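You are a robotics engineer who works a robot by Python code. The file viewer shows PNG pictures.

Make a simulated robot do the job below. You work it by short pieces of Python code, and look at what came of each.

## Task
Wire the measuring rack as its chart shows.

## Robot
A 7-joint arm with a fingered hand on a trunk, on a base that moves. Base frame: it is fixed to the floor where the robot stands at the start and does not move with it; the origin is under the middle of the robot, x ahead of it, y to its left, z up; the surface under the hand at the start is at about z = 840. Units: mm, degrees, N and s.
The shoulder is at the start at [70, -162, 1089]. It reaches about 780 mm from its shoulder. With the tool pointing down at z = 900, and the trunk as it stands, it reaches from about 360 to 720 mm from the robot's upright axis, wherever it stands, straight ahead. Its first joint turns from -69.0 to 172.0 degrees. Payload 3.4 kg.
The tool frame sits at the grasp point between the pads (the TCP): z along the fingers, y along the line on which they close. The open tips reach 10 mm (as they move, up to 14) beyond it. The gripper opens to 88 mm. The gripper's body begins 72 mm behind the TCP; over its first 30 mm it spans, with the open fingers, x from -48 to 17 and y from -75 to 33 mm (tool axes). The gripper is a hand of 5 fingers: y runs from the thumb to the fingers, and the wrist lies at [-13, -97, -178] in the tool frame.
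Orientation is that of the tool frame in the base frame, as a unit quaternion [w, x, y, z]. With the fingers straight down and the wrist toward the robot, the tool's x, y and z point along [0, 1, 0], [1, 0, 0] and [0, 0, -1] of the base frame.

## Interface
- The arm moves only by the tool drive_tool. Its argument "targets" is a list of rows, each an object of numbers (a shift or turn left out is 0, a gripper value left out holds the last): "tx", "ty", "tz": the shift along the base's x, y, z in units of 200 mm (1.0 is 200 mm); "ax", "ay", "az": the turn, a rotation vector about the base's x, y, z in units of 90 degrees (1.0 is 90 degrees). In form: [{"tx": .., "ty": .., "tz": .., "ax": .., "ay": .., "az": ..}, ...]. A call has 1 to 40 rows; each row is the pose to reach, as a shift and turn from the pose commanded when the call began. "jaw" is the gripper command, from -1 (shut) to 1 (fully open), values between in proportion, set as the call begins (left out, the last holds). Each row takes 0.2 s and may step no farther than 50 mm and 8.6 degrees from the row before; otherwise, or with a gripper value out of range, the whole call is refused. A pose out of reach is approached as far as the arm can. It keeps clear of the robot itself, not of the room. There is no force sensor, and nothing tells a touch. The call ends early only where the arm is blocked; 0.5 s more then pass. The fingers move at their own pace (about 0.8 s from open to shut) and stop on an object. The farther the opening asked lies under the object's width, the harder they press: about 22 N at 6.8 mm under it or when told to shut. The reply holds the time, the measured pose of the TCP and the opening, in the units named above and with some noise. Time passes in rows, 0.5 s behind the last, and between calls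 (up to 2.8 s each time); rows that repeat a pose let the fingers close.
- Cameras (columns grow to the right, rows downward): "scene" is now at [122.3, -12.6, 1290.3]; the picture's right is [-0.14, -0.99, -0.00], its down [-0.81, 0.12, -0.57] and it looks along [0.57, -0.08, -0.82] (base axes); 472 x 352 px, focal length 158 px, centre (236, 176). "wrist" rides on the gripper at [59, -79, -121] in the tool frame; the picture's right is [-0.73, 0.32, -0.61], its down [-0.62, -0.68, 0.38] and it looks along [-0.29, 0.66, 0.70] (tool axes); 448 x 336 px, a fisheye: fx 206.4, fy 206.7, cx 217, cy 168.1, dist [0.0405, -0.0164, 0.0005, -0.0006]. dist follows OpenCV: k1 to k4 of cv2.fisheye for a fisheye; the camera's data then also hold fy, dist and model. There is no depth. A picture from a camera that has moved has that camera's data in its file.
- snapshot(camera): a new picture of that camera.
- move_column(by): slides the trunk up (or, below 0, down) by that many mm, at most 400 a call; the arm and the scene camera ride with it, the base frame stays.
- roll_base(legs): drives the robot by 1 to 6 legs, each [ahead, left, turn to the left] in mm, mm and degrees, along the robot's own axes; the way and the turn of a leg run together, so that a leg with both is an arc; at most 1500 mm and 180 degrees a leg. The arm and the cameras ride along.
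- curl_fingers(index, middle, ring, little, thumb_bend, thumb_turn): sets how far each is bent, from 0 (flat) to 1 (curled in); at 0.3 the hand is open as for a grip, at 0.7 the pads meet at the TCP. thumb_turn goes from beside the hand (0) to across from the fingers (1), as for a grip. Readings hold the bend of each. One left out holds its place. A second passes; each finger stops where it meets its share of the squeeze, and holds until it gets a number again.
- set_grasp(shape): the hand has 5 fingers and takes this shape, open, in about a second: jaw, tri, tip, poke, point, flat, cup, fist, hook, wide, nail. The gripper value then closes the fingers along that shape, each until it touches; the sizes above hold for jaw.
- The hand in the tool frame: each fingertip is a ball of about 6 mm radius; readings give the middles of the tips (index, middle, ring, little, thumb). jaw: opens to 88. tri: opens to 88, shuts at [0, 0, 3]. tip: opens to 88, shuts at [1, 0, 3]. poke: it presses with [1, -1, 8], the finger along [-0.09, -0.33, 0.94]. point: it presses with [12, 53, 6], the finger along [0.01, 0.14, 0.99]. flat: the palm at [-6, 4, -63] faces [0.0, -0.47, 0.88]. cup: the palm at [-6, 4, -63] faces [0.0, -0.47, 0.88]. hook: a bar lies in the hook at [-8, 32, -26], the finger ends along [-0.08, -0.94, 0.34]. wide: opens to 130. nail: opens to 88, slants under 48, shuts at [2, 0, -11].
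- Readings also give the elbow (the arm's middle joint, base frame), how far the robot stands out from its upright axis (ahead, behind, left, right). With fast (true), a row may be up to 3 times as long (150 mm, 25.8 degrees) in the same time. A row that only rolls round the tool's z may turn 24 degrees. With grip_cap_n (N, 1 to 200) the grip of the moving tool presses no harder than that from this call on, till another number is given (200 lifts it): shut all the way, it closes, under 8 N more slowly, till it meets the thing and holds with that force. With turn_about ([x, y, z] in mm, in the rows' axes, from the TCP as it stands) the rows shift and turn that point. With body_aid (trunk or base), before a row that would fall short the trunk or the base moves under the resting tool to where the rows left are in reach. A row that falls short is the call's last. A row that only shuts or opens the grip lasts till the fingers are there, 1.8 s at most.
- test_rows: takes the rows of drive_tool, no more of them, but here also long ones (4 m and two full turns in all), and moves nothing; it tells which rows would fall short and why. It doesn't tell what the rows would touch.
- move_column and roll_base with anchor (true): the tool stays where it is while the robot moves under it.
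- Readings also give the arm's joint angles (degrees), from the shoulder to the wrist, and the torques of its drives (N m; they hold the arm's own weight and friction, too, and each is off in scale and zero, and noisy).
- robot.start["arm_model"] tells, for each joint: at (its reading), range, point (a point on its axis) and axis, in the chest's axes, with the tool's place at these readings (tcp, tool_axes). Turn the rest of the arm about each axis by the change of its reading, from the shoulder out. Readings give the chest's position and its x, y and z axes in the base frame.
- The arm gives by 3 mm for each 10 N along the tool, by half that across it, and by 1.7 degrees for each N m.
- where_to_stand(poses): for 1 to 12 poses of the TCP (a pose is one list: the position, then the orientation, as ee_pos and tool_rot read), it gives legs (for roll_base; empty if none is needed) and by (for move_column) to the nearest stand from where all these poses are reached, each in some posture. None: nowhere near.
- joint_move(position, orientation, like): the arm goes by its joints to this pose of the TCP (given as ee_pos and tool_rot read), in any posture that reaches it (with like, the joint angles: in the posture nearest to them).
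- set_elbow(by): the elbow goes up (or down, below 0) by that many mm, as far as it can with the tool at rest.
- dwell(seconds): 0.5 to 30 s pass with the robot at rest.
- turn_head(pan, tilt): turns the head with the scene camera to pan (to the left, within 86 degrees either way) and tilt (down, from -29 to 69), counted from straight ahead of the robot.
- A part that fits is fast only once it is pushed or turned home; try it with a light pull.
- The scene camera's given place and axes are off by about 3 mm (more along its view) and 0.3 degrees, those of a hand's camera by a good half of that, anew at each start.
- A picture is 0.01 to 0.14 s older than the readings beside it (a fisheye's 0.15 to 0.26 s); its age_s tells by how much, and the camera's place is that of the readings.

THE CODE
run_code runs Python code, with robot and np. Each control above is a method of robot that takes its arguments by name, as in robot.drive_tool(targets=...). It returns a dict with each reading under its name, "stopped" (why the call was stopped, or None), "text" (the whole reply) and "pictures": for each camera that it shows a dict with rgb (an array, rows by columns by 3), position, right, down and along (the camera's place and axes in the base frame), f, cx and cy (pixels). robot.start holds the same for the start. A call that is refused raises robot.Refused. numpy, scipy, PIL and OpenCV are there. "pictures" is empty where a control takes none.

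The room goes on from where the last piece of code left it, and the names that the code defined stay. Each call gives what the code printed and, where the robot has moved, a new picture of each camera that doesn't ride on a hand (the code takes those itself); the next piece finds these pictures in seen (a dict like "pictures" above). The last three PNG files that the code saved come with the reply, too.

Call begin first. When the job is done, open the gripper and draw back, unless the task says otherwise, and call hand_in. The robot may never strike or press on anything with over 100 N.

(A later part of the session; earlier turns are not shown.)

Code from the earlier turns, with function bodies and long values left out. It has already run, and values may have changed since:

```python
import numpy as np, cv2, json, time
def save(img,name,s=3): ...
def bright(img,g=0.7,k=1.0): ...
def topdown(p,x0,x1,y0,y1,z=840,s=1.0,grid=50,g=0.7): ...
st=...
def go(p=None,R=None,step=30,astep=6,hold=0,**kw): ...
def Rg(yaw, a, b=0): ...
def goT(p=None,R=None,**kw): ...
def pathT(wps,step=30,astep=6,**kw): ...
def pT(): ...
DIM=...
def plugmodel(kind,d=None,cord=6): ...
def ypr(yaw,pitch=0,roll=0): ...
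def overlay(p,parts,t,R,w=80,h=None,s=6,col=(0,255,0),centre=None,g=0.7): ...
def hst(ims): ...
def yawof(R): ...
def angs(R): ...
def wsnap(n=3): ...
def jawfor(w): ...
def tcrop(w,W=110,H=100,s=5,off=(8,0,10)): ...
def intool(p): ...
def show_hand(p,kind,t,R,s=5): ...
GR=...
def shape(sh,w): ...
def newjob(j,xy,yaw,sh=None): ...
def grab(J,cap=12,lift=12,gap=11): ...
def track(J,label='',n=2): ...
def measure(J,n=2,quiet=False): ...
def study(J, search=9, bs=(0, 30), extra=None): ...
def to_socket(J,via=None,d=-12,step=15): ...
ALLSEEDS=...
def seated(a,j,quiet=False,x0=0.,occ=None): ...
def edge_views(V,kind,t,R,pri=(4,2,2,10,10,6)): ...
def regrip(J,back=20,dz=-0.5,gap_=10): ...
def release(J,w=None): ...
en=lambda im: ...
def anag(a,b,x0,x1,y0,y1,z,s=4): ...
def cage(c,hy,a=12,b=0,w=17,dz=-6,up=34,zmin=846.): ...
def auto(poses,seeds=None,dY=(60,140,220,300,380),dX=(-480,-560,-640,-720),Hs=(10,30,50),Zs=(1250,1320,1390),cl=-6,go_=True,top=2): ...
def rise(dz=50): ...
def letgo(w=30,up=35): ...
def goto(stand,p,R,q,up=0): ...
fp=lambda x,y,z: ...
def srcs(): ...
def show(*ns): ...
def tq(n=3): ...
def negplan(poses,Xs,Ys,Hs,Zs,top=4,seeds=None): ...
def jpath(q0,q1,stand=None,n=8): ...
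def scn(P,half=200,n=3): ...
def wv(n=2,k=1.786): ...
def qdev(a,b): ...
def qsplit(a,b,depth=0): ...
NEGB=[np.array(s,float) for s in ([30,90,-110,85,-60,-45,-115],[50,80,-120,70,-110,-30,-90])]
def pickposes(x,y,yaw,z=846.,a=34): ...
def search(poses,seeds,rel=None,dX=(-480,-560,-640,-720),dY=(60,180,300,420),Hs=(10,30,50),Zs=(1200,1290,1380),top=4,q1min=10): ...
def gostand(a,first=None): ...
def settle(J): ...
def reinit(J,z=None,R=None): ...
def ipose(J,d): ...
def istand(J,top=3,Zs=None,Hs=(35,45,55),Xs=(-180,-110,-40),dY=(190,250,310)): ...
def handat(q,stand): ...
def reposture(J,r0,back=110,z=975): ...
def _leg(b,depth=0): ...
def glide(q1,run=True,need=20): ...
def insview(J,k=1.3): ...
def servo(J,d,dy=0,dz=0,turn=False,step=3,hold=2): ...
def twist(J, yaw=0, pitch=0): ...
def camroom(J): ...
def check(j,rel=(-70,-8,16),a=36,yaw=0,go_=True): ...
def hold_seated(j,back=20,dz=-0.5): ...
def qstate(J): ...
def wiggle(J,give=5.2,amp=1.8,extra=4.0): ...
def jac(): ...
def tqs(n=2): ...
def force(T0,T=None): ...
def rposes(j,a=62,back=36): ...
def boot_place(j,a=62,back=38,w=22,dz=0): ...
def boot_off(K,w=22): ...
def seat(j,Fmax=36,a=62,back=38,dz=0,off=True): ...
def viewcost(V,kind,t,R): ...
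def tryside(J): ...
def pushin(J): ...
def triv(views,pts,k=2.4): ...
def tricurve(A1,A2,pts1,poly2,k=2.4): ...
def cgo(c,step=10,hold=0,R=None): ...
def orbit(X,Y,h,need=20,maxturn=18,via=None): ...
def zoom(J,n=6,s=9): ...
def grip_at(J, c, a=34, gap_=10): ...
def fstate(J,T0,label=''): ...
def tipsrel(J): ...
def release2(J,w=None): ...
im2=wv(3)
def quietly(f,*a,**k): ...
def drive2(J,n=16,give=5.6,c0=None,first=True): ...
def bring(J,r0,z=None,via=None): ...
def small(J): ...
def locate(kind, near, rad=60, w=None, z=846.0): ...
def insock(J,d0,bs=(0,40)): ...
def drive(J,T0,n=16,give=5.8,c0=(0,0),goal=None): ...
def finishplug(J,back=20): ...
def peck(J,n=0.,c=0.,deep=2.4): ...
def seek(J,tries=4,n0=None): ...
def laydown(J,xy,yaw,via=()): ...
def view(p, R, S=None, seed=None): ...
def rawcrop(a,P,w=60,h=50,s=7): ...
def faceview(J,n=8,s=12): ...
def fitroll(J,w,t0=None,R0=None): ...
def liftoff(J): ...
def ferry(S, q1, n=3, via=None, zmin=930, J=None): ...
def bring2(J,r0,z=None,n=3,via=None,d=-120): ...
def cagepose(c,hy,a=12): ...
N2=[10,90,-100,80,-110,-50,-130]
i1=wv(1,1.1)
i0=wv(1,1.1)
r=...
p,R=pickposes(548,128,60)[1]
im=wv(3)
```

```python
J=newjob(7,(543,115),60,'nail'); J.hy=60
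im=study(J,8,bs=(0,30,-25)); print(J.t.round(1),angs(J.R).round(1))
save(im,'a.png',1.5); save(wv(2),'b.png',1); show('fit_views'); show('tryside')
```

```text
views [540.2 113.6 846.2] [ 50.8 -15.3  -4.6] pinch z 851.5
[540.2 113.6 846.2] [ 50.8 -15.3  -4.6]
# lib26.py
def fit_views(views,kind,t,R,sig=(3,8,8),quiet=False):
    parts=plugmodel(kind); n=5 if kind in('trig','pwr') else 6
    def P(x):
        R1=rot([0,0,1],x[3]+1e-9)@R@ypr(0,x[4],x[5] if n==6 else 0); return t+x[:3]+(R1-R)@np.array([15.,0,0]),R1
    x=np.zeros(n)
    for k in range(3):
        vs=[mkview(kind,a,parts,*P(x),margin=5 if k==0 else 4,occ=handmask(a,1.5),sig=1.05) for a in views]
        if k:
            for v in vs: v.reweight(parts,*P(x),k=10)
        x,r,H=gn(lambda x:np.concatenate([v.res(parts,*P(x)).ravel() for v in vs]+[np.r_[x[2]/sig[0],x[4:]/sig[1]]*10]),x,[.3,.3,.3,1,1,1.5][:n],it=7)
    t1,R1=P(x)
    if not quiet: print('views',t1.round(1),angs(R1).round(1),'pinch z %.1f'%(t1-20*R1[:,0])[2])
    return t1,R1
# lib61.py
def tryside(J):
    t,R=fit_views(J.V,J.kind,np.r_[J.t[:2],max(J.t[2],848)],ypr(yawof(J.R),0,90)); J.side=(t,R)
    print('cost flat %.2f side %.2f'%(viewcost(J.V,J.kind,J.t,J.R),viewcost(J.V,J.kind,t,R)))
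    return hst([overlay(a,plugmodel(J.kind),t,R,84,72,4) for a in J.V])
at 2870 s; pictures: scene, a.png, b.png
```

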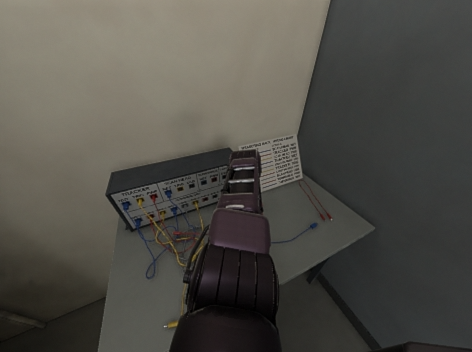

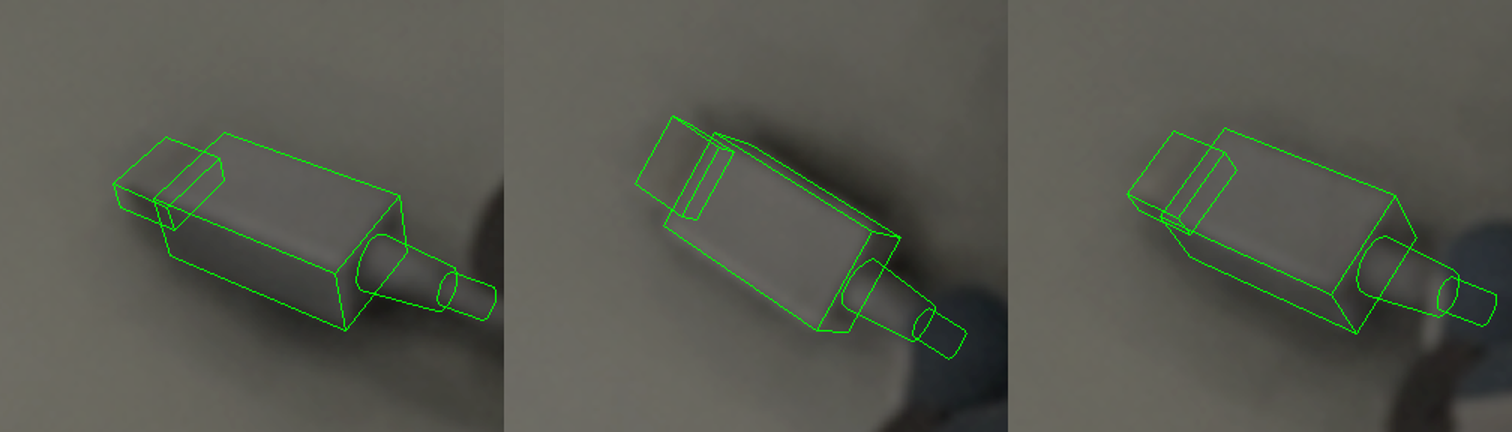

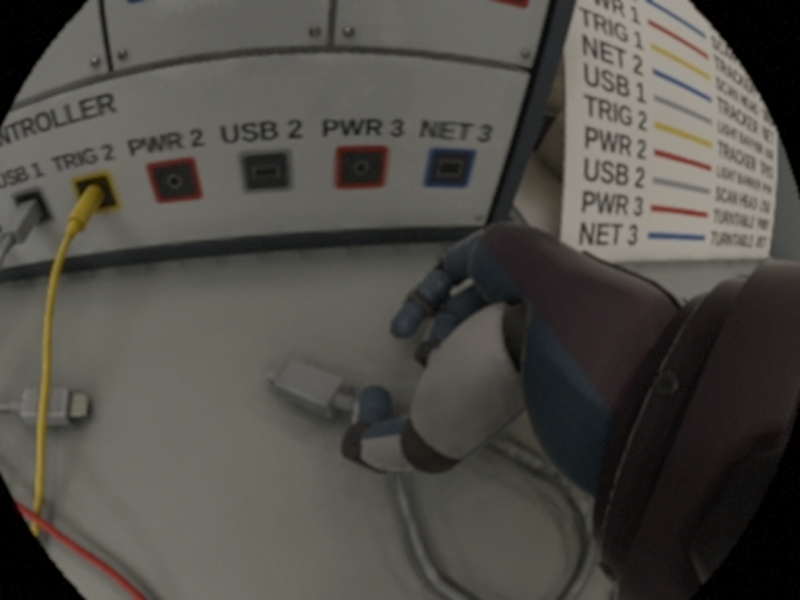

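```python
show('gp'); show('look'); show('track'); show('Rwant'); show('drive2'); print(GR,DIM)
```

```text
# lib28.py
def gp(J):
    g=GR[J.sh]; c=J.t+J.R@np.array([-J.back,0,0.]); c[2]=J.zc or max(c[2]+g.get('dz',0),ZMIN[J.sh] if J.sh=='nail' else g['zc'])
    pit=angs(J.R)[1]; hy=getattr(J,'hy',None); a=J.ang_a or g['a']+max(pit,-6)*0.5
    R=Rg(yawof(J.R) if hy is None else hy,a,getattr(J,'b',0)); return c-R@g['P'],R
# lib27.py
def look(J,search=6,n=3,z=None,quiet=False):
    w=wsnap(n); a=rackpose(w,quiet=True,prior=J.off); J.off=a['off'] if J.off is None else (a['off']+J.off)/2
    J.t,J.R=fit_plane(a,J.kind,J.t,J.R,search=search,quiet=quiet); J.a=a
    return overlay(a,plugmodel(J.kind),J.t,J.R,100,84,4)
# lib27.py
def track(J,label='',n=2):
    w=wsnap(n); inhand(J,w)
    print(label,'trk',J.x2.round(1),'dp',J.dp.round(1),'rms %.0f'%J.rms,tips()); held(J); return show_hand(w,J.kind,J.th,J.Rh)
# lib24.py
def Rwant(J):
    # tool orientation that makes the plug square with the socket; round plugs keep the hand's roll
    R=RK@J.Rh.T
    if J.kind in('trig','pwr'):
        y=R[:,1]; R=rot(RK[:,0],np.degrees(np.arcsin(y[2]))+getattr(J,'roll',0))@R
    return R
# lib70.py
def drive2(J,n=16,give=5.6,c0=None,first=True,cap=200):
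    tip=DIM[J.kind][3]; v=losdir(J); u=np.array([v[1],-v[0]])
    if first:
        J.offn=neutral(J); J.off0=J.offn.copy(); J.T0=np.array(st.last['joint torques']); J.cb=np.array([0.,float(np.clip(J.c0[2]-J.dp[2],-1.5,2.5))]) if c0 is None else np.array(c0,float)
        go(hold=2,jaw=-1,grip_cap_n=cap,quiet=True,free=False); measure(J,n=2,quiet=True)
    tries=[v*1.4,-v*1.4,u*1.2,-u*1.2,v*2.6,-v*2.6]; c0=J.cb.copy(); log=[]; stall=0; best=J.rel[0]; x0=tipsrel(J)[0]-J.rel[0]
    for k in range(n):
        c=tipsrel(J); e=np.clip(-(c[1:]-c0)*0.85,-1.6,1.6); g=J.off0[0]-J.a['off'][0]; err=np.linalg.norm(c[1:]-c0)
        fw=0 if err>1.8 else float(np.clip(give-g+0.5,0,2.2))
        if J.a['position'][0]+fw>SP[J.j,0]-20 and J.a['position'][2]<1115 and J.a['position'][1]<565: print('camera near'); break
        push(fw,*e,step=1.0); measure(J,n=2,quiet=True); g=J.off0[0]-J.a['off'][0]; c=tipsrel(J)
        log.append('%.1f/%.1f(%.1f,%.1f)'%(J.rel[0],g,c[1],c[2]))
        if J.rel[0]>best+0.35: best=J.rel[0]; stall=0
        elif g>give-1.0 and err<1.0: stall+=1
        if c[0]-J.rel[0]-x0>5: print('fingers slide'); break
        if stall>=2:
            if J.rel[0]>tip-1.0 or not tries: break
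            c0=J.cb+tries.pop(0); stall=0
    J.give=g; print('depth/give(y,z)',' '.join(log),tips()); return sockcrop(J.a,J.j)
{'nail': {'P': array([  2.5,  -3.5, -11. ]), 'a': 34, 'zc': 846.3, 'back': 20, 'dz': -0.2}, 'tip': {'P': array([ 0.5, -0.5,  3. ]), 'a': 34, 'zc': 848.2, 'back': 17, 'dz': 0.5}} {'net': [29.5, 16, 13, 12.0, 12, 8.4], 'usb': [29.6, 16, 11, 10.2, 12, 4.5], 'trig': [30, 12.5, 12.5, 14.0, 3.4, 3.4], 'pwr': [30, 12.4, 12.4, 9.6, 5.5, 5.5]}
at 2870 s; pictures: none, as the robot has not moved
```

```python
J.hy=None; J.back=20; J.ang_a=26
ims=grab(J,cap=200,lift=12)
save(hst(ims),'a.png',1); print(st.q.round())
```

```text
off [-1.   2.  -0.4] shut ix [1.8, 9.9, -10.1] th [1.7, -14.7, -10.9] d 24.6 w 9.8
edges [543.3 112.5 846.2] [ 44.4 -15.3  -4.6] n 42 mad 21
pinch in plug [-22.6  -1.   -1.4] in-hand a 41.4
lift trk [ 0.2 -0.2  1.7] dp [ 0.2 -0.2 -0.8  1.9  4.1] rms 18 ix [1.8, 9.9, -10.1] th [1.7, -14.7, -10.9] d 24.6 w 9.7
[  14.   91. -102.   90.  -20.  -42. -144.]
at 2876 s; pictures: scene, a.png
```

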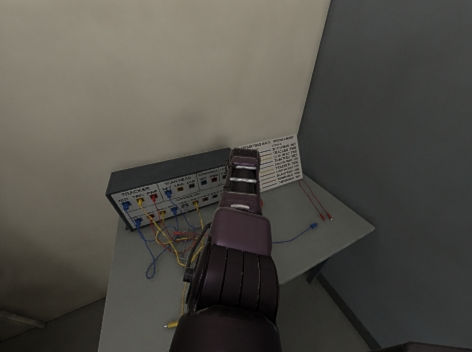

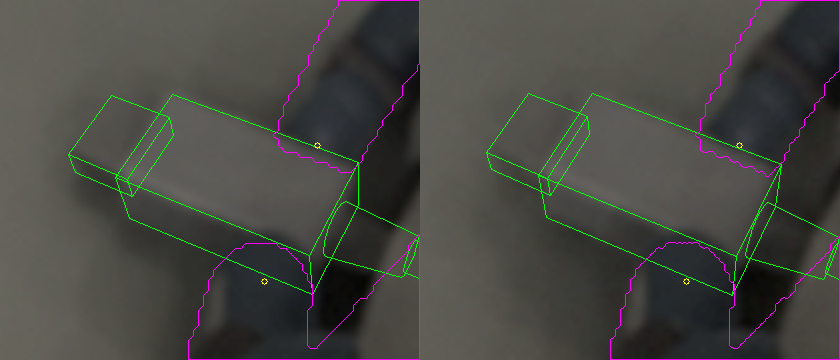

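```python
goT(pT()+[-40,-10,50],step=10,quiet=True,free=False); track(J,'up')
r=istand(J,Xs=(-150,-110),dY=(250,280,310),Hs=(48,55),Zs=(1130,1170,1200),top=3)
show('reinit'); show('fitroll'); show('camroom')
```

```text
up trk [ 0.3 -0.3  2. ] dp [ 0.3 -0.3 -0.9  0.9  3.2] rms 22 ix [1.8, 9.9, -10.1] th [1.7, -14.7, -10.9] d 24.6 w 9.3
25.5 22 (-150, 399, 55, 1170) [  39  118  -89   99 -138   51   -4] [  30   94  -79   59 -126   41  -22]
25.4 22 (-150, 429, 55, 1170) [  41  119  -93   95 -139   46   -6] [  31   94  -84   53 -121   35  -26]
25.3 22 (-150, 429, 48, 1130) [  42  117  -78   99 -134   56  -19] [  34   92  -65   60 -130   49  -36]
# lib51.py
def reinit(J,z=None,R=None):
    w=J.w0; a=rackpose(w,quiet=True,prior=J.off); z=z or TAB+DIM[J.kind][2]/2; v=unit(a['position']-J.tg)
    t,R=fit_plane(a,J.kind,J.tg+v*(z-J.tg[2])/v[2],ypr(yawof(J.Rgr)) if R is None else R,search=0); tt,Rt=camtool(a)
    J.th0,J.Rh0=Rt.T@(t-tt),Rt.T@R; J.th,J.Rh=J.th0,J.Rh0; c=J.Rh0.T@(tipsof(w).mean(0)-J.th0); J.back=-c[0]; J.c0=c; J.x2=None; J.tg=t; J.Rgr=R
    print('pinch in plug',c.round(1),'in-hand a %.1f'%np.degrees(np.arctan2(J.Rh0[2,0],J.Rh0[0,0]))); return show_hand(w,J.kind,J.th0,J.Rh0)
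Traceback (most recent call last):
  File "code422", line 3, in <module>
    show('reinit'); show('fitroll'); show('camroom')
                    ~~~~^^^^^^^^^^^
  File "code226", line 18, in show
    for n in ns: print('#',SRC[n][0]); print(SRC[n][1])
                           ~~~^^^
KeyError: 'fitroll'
at 2878 s; pictures: scene
```

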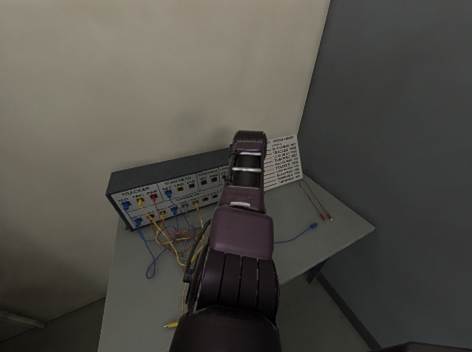

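```python
bring2(J,r[0],z=960,n=1)
save(hst([show_hand(wsnap(3),J.kind,J.th,J.Rh)]),'a.png',1.3); save(wv(2),'b.png',1)
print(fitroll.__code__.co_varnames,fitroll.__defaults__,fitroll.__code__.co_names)
```

```text
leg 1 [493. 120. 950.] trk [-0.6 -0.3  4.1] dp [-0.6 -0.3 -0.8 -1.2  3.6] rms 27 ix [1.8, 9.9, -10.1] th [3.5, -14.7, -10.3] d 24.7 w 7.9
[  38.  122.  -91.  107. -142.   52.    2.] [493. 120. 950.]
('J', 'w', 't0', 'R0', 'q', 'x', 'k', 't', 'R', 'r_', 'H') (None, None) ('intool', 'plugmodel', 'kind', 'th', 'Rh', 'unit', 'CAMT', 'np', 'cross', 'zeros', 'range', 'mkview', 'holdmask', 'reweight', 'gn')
at 2893 s; pictures: scene, a.png, b.png
```

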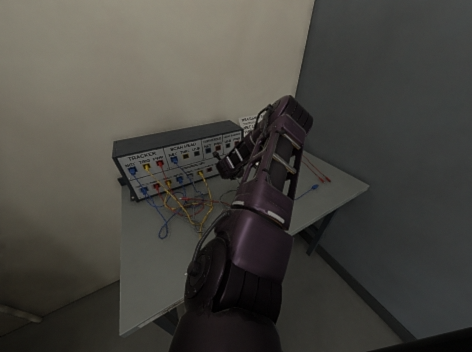

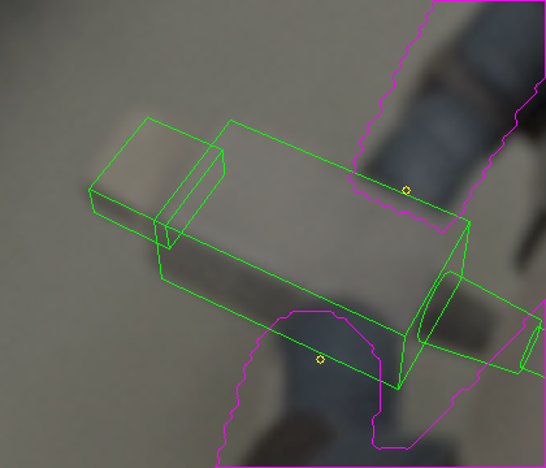

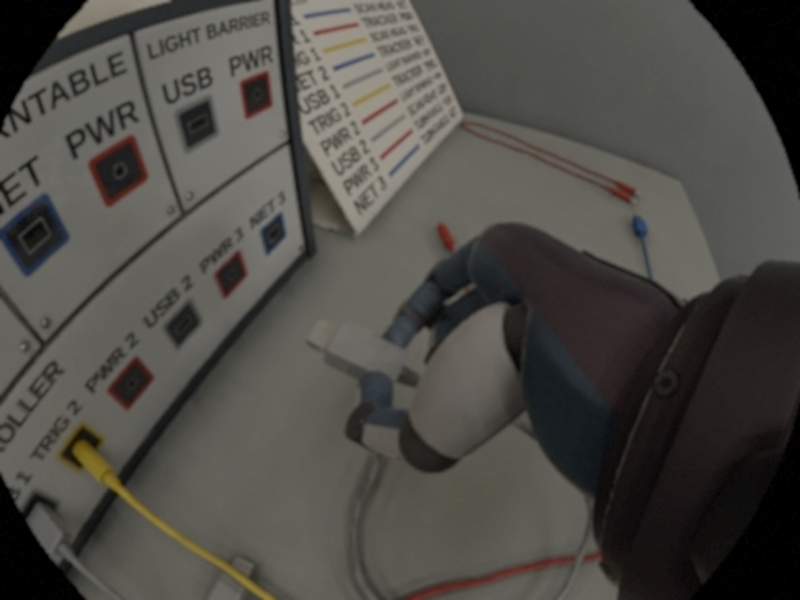

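```python
to_socket(J,d=-14)
w=wsnap(5)
im=show_hand(w,J.kind,J.th,J.Rh)
raw=tcrop(w,s=5)
save(hst([im,bright(raw)]),'a.png',1.3); show('inhand'); show('show_hand'); show('tcrop')
```

```text
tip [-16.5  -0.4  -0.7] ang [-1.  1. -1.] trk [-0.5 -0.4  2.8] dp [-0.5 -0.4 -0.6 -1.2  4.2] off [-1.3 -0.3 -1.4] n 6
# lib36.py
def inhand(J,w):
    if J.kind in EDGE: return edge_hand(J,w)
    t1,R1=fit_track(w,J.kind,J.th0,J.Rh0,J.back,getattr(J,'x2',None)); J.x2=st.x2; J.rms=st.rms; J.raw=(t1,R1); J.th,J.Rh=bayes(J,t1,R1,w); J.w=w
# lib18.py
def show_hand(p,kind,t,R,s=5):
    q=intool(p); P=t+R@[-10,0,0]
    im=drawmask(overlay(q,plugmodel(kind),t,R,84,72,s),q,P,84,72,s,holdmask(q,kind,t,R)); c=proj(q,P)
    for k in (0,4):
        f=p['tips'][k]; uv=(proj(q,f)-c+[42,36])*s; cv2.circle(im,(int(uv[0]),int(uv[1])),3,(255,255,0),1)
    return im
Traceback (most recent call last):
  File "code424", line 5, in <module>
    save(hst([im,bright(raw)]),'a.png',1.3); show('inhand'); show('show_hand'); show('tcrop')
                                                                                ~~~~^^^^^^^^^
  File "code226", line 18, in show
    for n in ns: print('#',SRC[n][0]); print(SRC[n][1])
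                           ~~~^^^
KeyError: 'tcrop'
at 2895 s; pictures: scene, a.png
```

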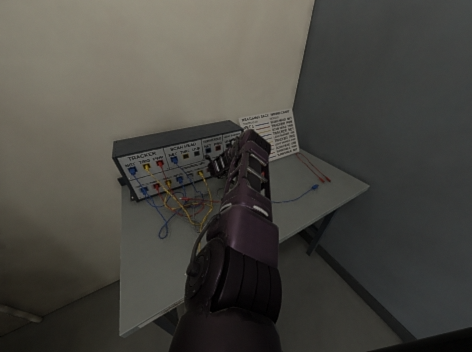

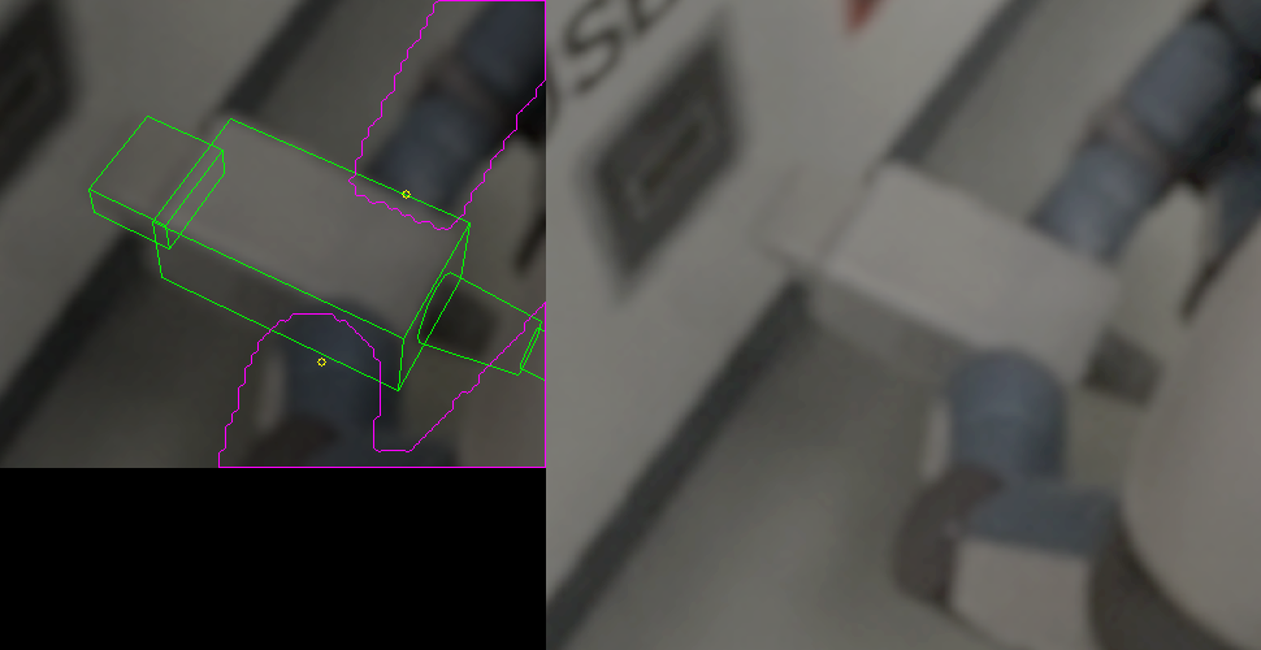

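```python
servo(J,-6,turn=True); measure(J)
w=wsnap(8)
im=show_hand(w,J.kind,J.th,J.Rh,6)
raw=tcrop(w,s=5).astype(float); lo,hi=np.percentile(raw,[3,99]); raw=np.clip((raw-lo)/(hi-lo)*255,0,255).astype(np.uint8)
save(hst([im,raw]),'a.png',1.3); show('edge_hand'); show('bayes')
```

```text
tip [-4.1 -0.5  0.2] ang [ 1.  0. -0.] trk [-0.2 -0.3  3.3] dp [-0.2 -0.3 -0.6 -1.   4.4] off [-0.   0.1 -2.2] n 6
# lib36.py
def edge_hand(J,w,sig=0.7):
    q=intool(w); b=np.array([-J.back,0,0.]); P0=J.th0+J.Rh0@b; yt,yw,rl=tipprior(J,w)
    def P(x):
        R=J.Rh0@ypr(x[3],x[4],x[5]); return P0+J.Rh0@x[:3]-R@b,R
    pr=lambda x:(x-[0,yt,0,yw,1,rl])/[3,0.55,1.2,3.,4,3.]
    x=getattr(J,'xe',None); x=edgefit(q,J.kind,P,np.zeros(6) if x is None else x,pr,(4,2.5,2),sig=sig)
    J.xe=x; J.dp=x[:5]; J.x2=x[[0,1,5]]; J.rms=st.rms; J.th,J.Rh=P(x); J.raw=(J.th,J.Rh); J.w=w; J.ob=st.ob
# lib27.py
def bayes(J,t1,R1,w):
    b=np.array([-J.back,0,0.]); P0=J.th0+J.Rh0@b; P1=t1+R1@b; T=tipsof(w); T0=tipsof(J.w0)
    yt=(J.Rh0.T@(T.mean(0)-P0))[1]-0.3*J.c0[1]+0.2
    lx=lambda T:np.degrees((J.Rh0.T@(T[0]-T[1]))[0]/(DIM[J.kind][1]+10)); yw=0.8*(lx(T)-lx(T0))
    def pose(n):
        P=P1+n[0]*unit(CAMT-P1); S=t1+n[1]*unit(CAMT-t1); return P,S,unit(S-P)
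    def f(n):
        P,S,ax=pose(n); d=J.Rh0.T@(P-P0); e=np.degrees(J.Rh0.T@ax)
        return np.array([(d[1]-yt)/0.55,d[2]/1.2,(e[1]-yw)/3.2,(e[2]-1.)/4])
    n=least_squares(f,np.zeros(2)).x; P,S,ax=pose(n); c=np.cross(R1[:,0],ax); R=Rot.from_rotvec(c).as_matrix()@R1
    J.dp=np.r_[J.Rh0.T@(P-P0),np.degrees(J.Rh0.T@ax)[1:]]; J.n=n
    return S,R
at 2897 s; pictures: scene, a.png
```

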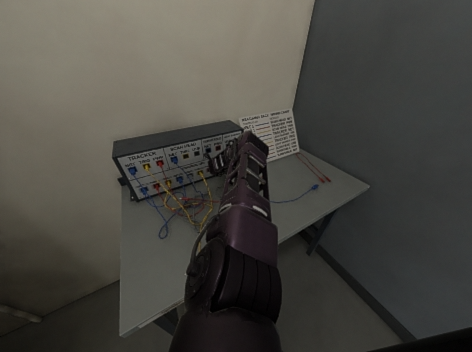

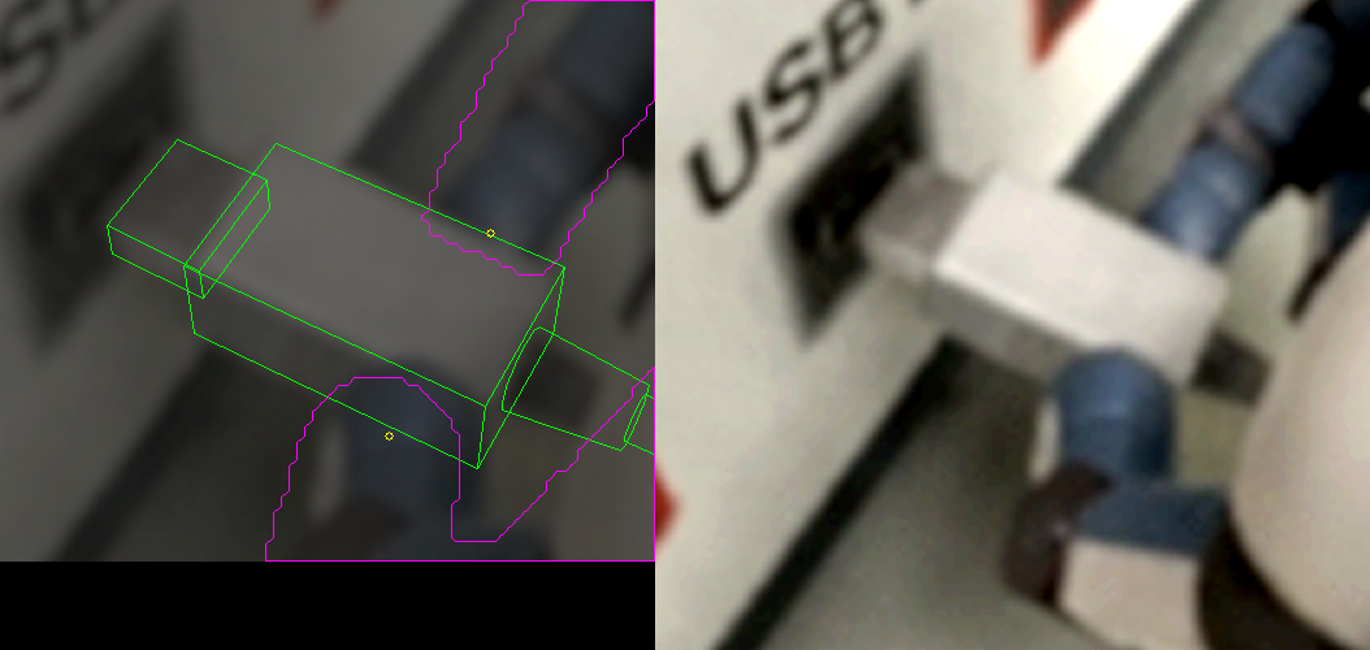

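```python
ok=seek(J,4,n0=1.0); print(ok,J.rel.round(1))
def stretch(im,p=(3,99.5)):
    im=im.astype(float); lo,hi=np.percentile(im,p); return np.clip((im-lo)/(hi-lo)*255,0,255).astype(np.uint8)
def handview(J,n=4,s=6):
    w=wsnap(n); w=dict(w); c=w['rgb'][150:240,130:240].astype(float); lo,hi=np.percentile(c,[2,99.5]); w['rgb']=np.clip((w['rgb']-lo)/(hi-lo)*230,0,255).astype(w['rgb'].dtype)
    return overlay(intool(w),plugmodel(J.kind),J.th,J.Rh,84,72,s)
save(handview(J),'a.png',1.3)
```

```text
peck 1.0 0.0 miss X [-2.6, -2.4, -2.4, -1.0, -0.5, -0.6] n,c 0.7 -0.4 ang [ 4. -0. -2.] dp [-0.4 -0.7 -0.8  2.7  4.2]
peck 2.1 0.0 miss X [-1.7, -1.4, -0.8, 0.2, 0.3, 0.4] n,c 1.8 -0.0 ang [-3.  1.  1.] dp [ 0.1 -0.9 -0.9  0.4  5.5]
peck 3.2 0.0 mouth X [1.3, 1.3, 1.6, 1.6, 1.9, 2.3] n,c 2.7 1.2 ang [ 1.  1. -0.] dp [-0.7 -0.8 -1.   4.4  4.9]
peck 3.1 0.0 IN X [0.8, 1.0, 1.4, 2.2, 2.4, 2.4] n,c 2.6 -0.1 ang [-1. -1.  1.] dp [-0.3 -0.  -0.6  1.8  3.4]
True [ 2.4 -1.1 -1.8]
at 2929 s; pictures: scene, a.png
```

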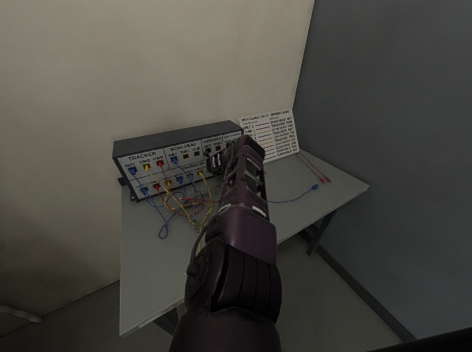

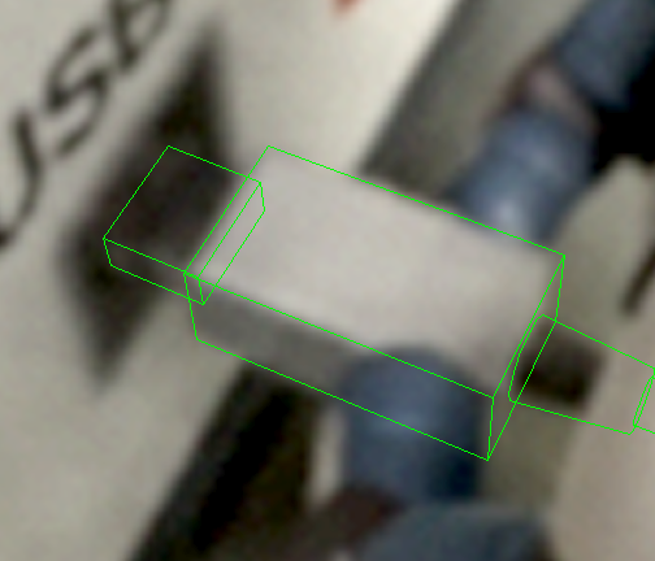

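```python
im=drive2(J); print(J.rel.round(1),J.ang.round(0),J.dp.round(1))
save(hst([im,handview(J)]),'a.png',1.2)
```

```text
depth/give(y,z) 2.8/2.8(-1.2,-0.0) 3.6/3.3(-1.3,-0.5) 4.4/4.2(-0.7,-0.1) 4.7/5.8(-0.8,-0.4) 4.9/5.9(-0.7,-1.3) 5.3/6.0(-0.8,-0.8) 6.7/5.1(-0.0,-0.0) 7.1/5.5(0.4,-0.4) 7.1/6.0(0.4,-0.6) 7.2/6.1(0.3,-0.9) 7.2/5.8(0.2,-0.7) 9.1/4.9(0.4,-0.0) 9.1/5.9(0.4,0.3) 9.2/5.6(0.1,0.6) ix [2.8, 9.3, -11.0] th [3.7, -13.3, -12.3] d 22.7 w 10.1
[ 9.2  0.1 -1.5] [-1. -2.  2.] [-2.3 -1.  -0.5  2.4  1.5]
at 2940 s; pictures: scene, a.png
```

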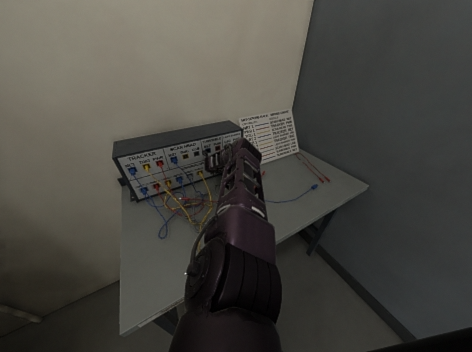

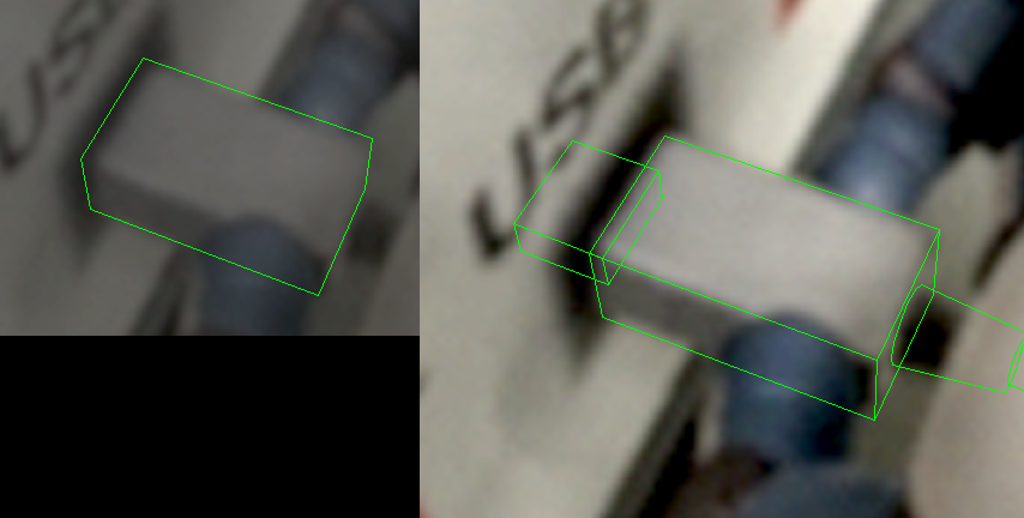

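```python
im=release2(J); save(im,'a.png',1.3); save(wv(2),'b.png',1)
```

```text
USB 2 depth,across,turn [-1.05  0.9   0.32] n 7 off [-0.5 -0.2 -1.8]
at 2946 s; pictures: scene, a.png, b.png
```

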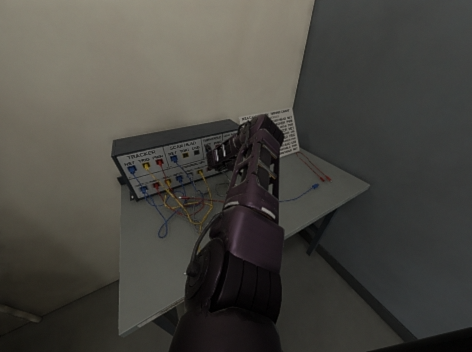

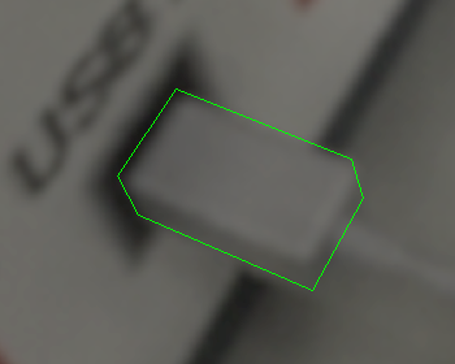

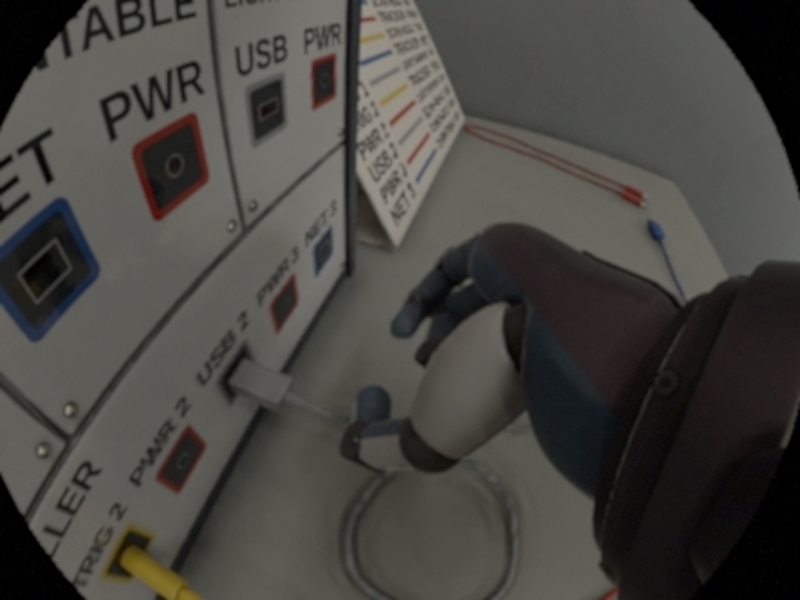

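```python
goT(pT()+[-45,0,35],step=20,quiet=True)
r=search(pickposes(553,-135,-8),[ALLSEEDS[0]],dX=(-660,-700,-740),dY=(340,400,460),Hs=(28,35,42),Zs=(1170,1200,1240),top=3)
gostand(r[0]); shape('tip',24)
im=wv(3); xy,yw=locate('pwr',(540,-135),rad=45,w=st.w); print(xy,yw)
J=newjob(6,xy,yw,'tip'); J.hy=None
im2=study(J,8); settle(J); print(J.t.round(1),angs(J.R).round(1))
save(im2,'a.png',1); save(im,'b.png',1)
```

```text
25.1 42 (-140, 323, 35, 1170) [ 47  93 -89  49 -68  37 -76] [  43   92  -71   64 -130   56  -38]
23.7 42 (-140, 323, 42, 1170) [  52   98 -109   46  -45   32  -89] [  20  101  -70   63 -117   43  -30]
22.4 42 (-180, 263, 42, 1170) [ 45  95 -90  50 -69  36 -68] [  41   92  -70   61 -128   59  -36]
stand [-140.  321.   35. 1168.] tcp [ 508. -137.  951.] q [ 48. 102. -76.  57. -80.  48. -71.]
[ 525.84 -119.67] 139.28162370508682
Traceback (most recent call last):
  File "code429", line 6, in <module>
    im2=study(J,8); settle(J); print(J.t.round(1),angs(J.R).round(1))
Short: PRETEST would fall short: row 5, 6, 7, 8, 9, 10, 11, 12, 13, 14, 15, 16, 17, 18, 19, 20, 21, 22 (row 5: the arm is stretched; short by 4.0 mm and 5.0 degrees; no clear posture reaches the last pose from here; it does with the base 0.0 mm ahead and -300.0 to the left; with body_aid the robot looks for a place from which the rows are in reach)
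at 2958 s; pictures: scene
```

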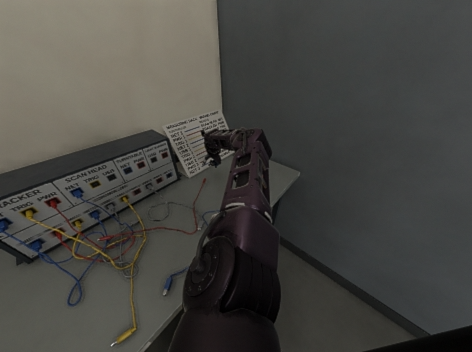

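```python
save(im,'b.png',1); save(topdown(st.w,480,600,-200,-70,846,4,20),'a.png',1)
```

```text
at 2958 s; pictures: b.png, a.png
```

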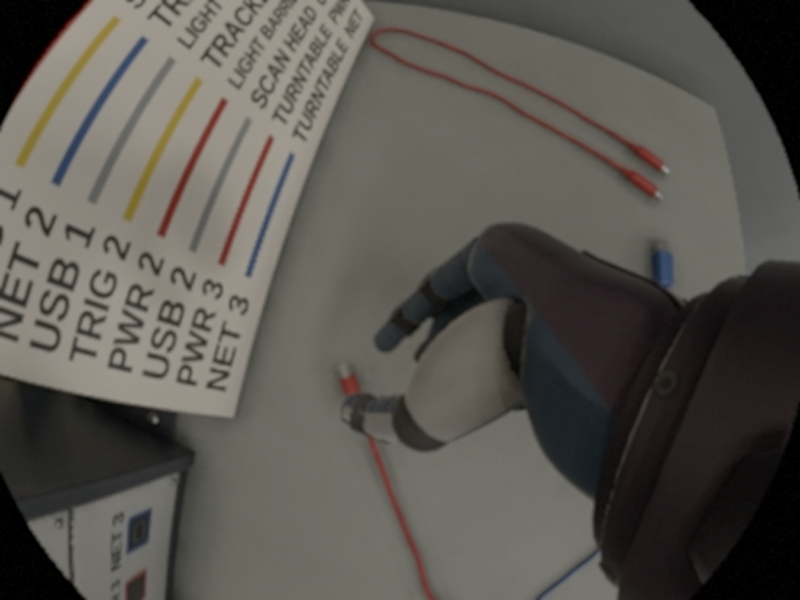

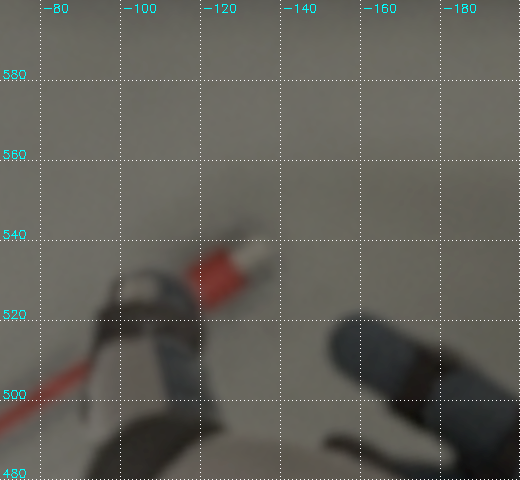

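```python
r=search(pickposes(534,-129,-58),[ALLSEEDS[0]],dX=(-480,-540,-600),dY=(300,400,500,580),Hs=(-15,0,15,30),Zs=(1170,1230,1290),top=4)
```

```text
at 2958 s; pictures: none, as the robot has not moved
```

```python
P=pickposes(534,-129,-58)
for sub,name in ((P[1:3],'no side view'),(P,'all')):
    print(name); r=search(sub,[ALLSEEDS[0],[59,33,-121,62,-77,73,36],[50,60,-90,80,-120,70,20]],dX=(-400,-480,-540),dY=(200,330,460,590),Hs=(-30,-10,10,30),Zs=(1150,1230,1310,1390),top=4)
```

```text
no side view
3.3 28 (0, 356, 30, 1150) [-44 115 -21  85 -90  66  17] [-63 113  -7  72 -88  64  11]
0.3 28 (0, 356, 30, 1150) [-43 114 -20  85 -92  68  17] [-63 112  -6  72 -89  64  11]
all
-4.9 28 (0, 355, 30, 1310) [  29   87  -89   76 -115   40   29] [  52   76 -101   59 -113   77    8]
-4.9 28 (0, 355, 30, 1310) [  42   87 -103   76 -114   40   30] [  55   76 -105   59 -111   76    8]
-4.9 28 (0, 355, 30, 1310) [  26   87  -86   76 -115   41   29] [  51   76 -100   59 -113   77    8]
0.9 28 (0, 225, 30, 1150) [  -6  111  -37  115 -108   62   46] [-44 133 -17  96 -76  70  23]
at 2958 s; pictures: none, as the robot has not moved
```

```python
for yw in (-45,-35):
    print(yw); r=search(pickposes(534,-129,yw),[ALLSEEDS[0]],dX=(-530,-600,-670),dY=(330,420,500,590),Hs=(0,15,30,45),Zs=(1130,1190,1250,1310),top=3)
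    globals()['r_%d'%-yw]=(r,st.first)
```

```text
-45
15.9 42 (-23, 309, 45, 1250) [  30  105 -107   89 -120   24   36] [  16  100  -79   82 -109   64   14]
16.3 42 (-93, 389, 45, 1130) [  44  112 -101   65  -75   40  -26] [  8 103 -65  52 -93  65 -23]
15.0 42 (-23, 309, 45, 1190) [  35  116 -103   97 -111   31   23] [   7  110  -71   89 -103   63   11]
-35
25.9 42 (-96, 384, 45, 1130) [  49  114 -105   65  -72   36  -40] [  8 108 -73  62 -94  53 -22]
16.7 42 (-26, 304, 45, 1190) [  38  117 -107   97 -117   25   17] [  12  112  -78   94 -113   58   12]
15.8 42 (-96, 384, 45, 1190) [  47  104 -117   59  -58   25  -44] [ 14 100 -77  56 -99  52 -18]
at 2958 s; pictures: none, as the robot has not moved
```

```python
r=search(pickposes(534,-129,-54),[[49,114,-105,65,-72,36,-40]],dX=(-520,-560,-600),dY=(440,490,540),Hs=(42,50,58),Zs=(1090,1130,1180,1230),top=4)
```

```text
18.8 32 (-90, 333, 58, 1130) [  34  118 -113   73  -59   31  -15] [  1 107 -89  53 -61  58 -20]
19.3 32 (-50, 383, 50, 1130) [  31  118 -108   76  -64   30  -16] [ -4 110 -81  60 -69  55 -17]
15.7 32 (-50, 383, 58, 1130) [  47  123 -125   70  -59   31  -24] [   7  108 -107   55  -52   48  -26]
12.9 32 (-50, 433, 50, 1090) [  44  120 -111   62  -59   40  -33] [  9 108 -92  44 -64  59 -33]
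at 2958 s; pictures: none, as the robot has not moved
```

```python
gostand(r[1])
J=newjob(6,(534,-129),-57,'tip'); J.hy=None
im2=study(J,8); settle(J); print(J.t.round(1),angs(J.R).round(1),st.q.round())
save(im2,'a.png',1); save(wv(2),'b.png',1)
```

```text
stand [ -46.  378.   50. 1130.] tcp [ 509. -100.  948.] q [ 31. 128. -99.  79. -64.  39. -21.]
views [ 532.7 -128.2  847.4] [-56.1  -1.5   0. ] pinch z 848.0
fit pwr [ 532.3 -129.4  846.2] [-56.   0.   0.] rms 4.1
[ 532.3 -129.4  846.2] [-56.   0.   0.] [  8. 107. -85.  69. -82.  58.  -1.]
at 2969 s; pictures: scene, a.png, b.png
```

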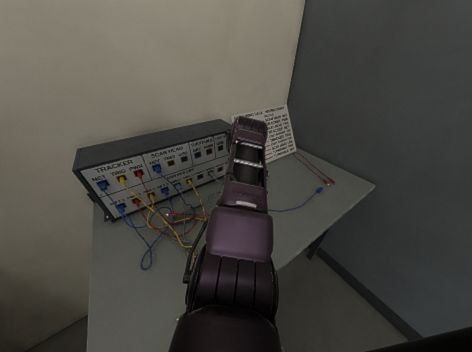

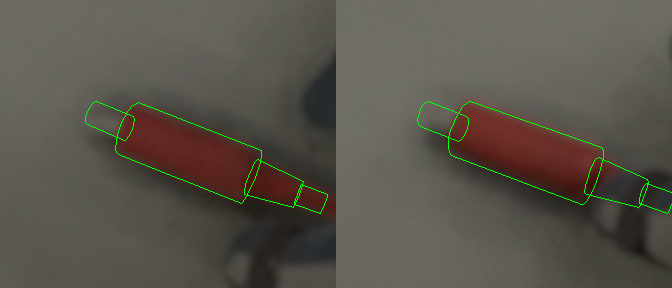

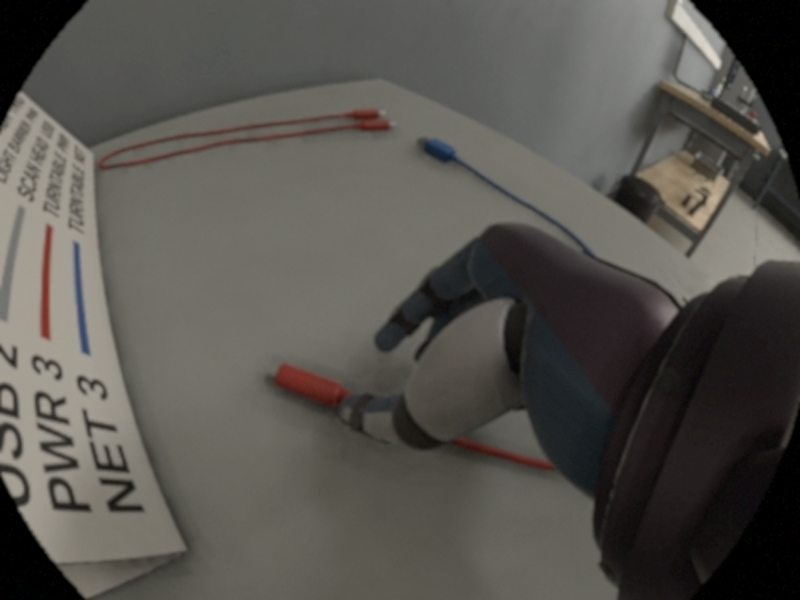

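```python
J.back=17; J.zc=847.2
ims=grab(J,cap=12,lift=12)
goT(pT()+[-25,15,50],Rg(-40,34),step=8,astep=3,quiet=True,free=False); ims.append(track(J,'up'))
r=istand(J,Xs=(-150,-110),dY=(280,310),Hs=(48,55),Zs=(1170,1200),top=2)
save(hst(ims),'a.png',1)
```

```text
off [-1.2 -0.  -0.2] shut ix [5.6, 9.2, 3.0] th [1.4, -7.2, 1.8] d 17.0 w 8.6
fit pwr [ 534.3 -128.4  846.2] [-45.   0.   0.] rms 3.4
pinch in plug [-15.6  -0.4   3.3] in-hand a 33.9
lift trk [-0.8 -1.2 26.8] dp [ -0.5   0.7  -0.8 -18.4   6.6] rms 5 ix [1.6, 10.2, 3.1] th [3.9, -8.9, 1.9] d 19.3 w 8.1
up trk [-2.3 -1.5 16.3] dp [ -2.    1.   -0.8 -10.5   5.8] rms 7 ix [1.6, 10.2, 3.1] th [-0.5, -9.0, 2.5] d 19.3 w 9.2
29.3 -13 (-110, 483, 55, 1200) [  34  117  -90   98 -127   52  -10] [  25   96  -77   59 -113   47  -32]
25.7 -13 (-110, 483, 55, 1170) [  34  121  -87  100 -123   53  -15] [  24  100  -74   63 -112   49  -34]
at 2977 s; pictures: scene, a.png
```

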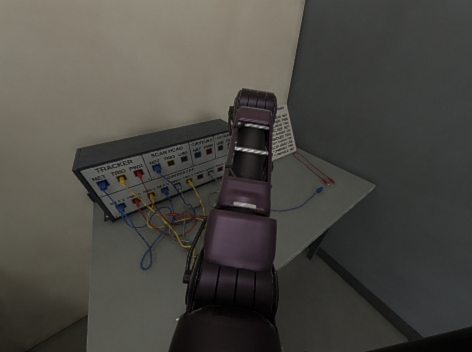

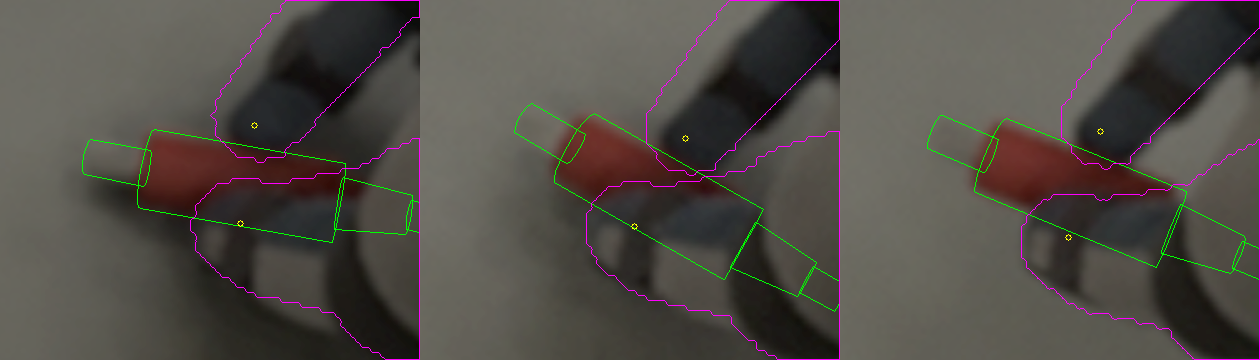

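```python
J.th0,J.Rh0=J.th.copy(),J.Rh.copy()
Rn=Rg(-22,34); t=np.array([525,-110,847.2]); yw=yawof(Rn@J.Rh); print('plug yaw will be',yw)
p=t-Rn@J.th; c=p+Rn@GR['tip']['P']; p[2]+=847.8-c[2]
goT(p+[0,0,14],Rn,step=10,astep=3,quiet=True); goT(p,step=4,hold=2,quiet=True,free=False)
go(hold=4,jaw=jawfor(24),quiet=True,free=False); goT(p+ypr(-22)@[-26,-6,36],step=10,hold=2,quiet=True,free=False)
im=wv(3); save(im,'b.png',1); save(topdown(st.w,470,590,-180,-50,846,4,20),'a.png',1)
```

```text
plug yaw will be -21.80928879570442
at 2984 s; pictures: scene, b.png, a.png
```

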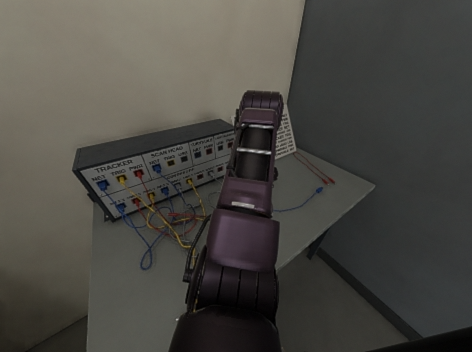

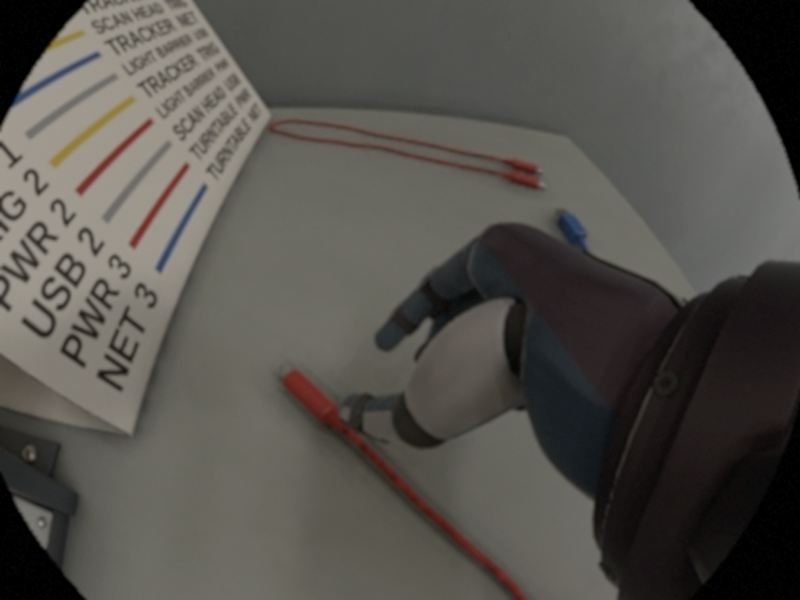

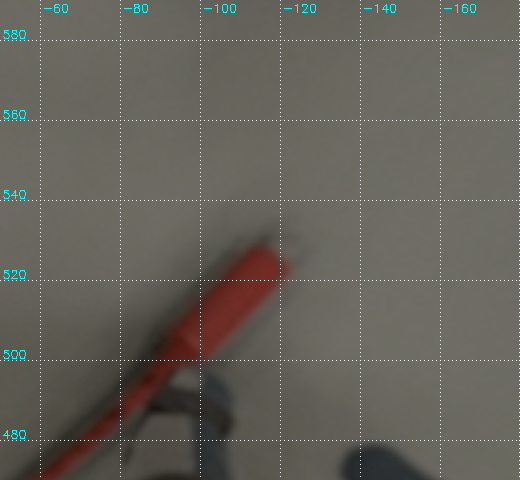

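```python
xy,yw=locate('pwr',(513,-108),rad=40,w=st.w); print(xy,yw)
J=newjob(6,xy,yw,'tip'); J.hy=None
im2=study(J,8); settle(J); print(J.t.round(1),angs(J.R).round(1),st.q.round(),J.off)
J.back=17; J.zc=845.9
ims=grab(J,cap=12,lift=12)
goT(pT()+[-10,5,20],step=8,astep=3,quiet=True,free=False); ims.append(track(J,'up'))
save(hst(ims),'a.png',1)
```

```text
[ 525.94 -117.93] -45.10273471143493
views [ 523.6 -117.9  845.5] [-44.2  -0.3   0. ] pinch z 845.6
fit pwr [ 523.8 -117.8  846.2] [-44.1   0.    0. ] rms 4.5
[ 523.8 -117.8  846.2] [-44.1   0.    0. ] [ -6. 113. -84.  83. -88.  40.   7.] [-0.75 -0.26 -0.02]
off [-0.4 -0.6 -0.2] shut ix [1.4, 8.8, 2.7] th [0.7, -8.8, 3.0] d 17.6 w 2.8
fit pwr [ 528.6 -113.3  846.2] [-27.   0.   0.] rms 5.0
pinch in plug [-17.8  -0.4   2.3] in-hand a 34.0
lift trk [-2.  -2.7  2.4] dp [-1.3  1.6 -1.5  1.9  7. ] rms 7 ix [2.0, 2.0, 3.6] th [0.5, -4.8, 3.3] d 7.0 w 0.0
Traceback (most recent call last):
  File "code438", line 5, in <module>
    ims=grab(J,cap=12,lift=12)
Short: plug lost? ix [2.0, 2.0, 3.6] th [0.5, -4.8, 3.3] d 7.0 w 0.0
at 2997 s; pictures: scene
```

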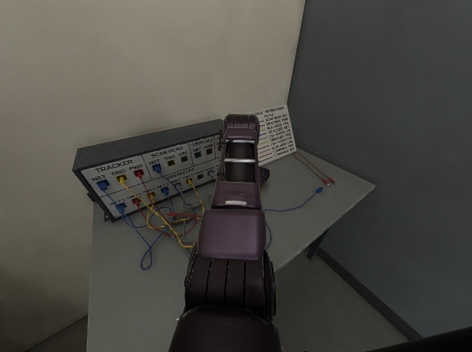

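```python
i0=show_hand(J.w0,J.kind,J.th0,J.Rh0,6); i1=tcrop(J.a,s=4) ; i2=tcrop(wsnap(2),s=4)
save(hst([i0,i1,i2]),'a.png',1); print(np.round(J.w0['tips'],1), pT().round(1), st.last['shape'])
```

```text
[[  1.4   8.8   2.7]
 [ -7.   -1.8 -48.1]
 [-21.1  -3.9 -54.6]
 [-30.6  -5.  -57.7]
 [  0.7  -8.8   3. ]] [ 510.6 -102.4  860.4] tip
at 2998 s; pictures: a.png
```

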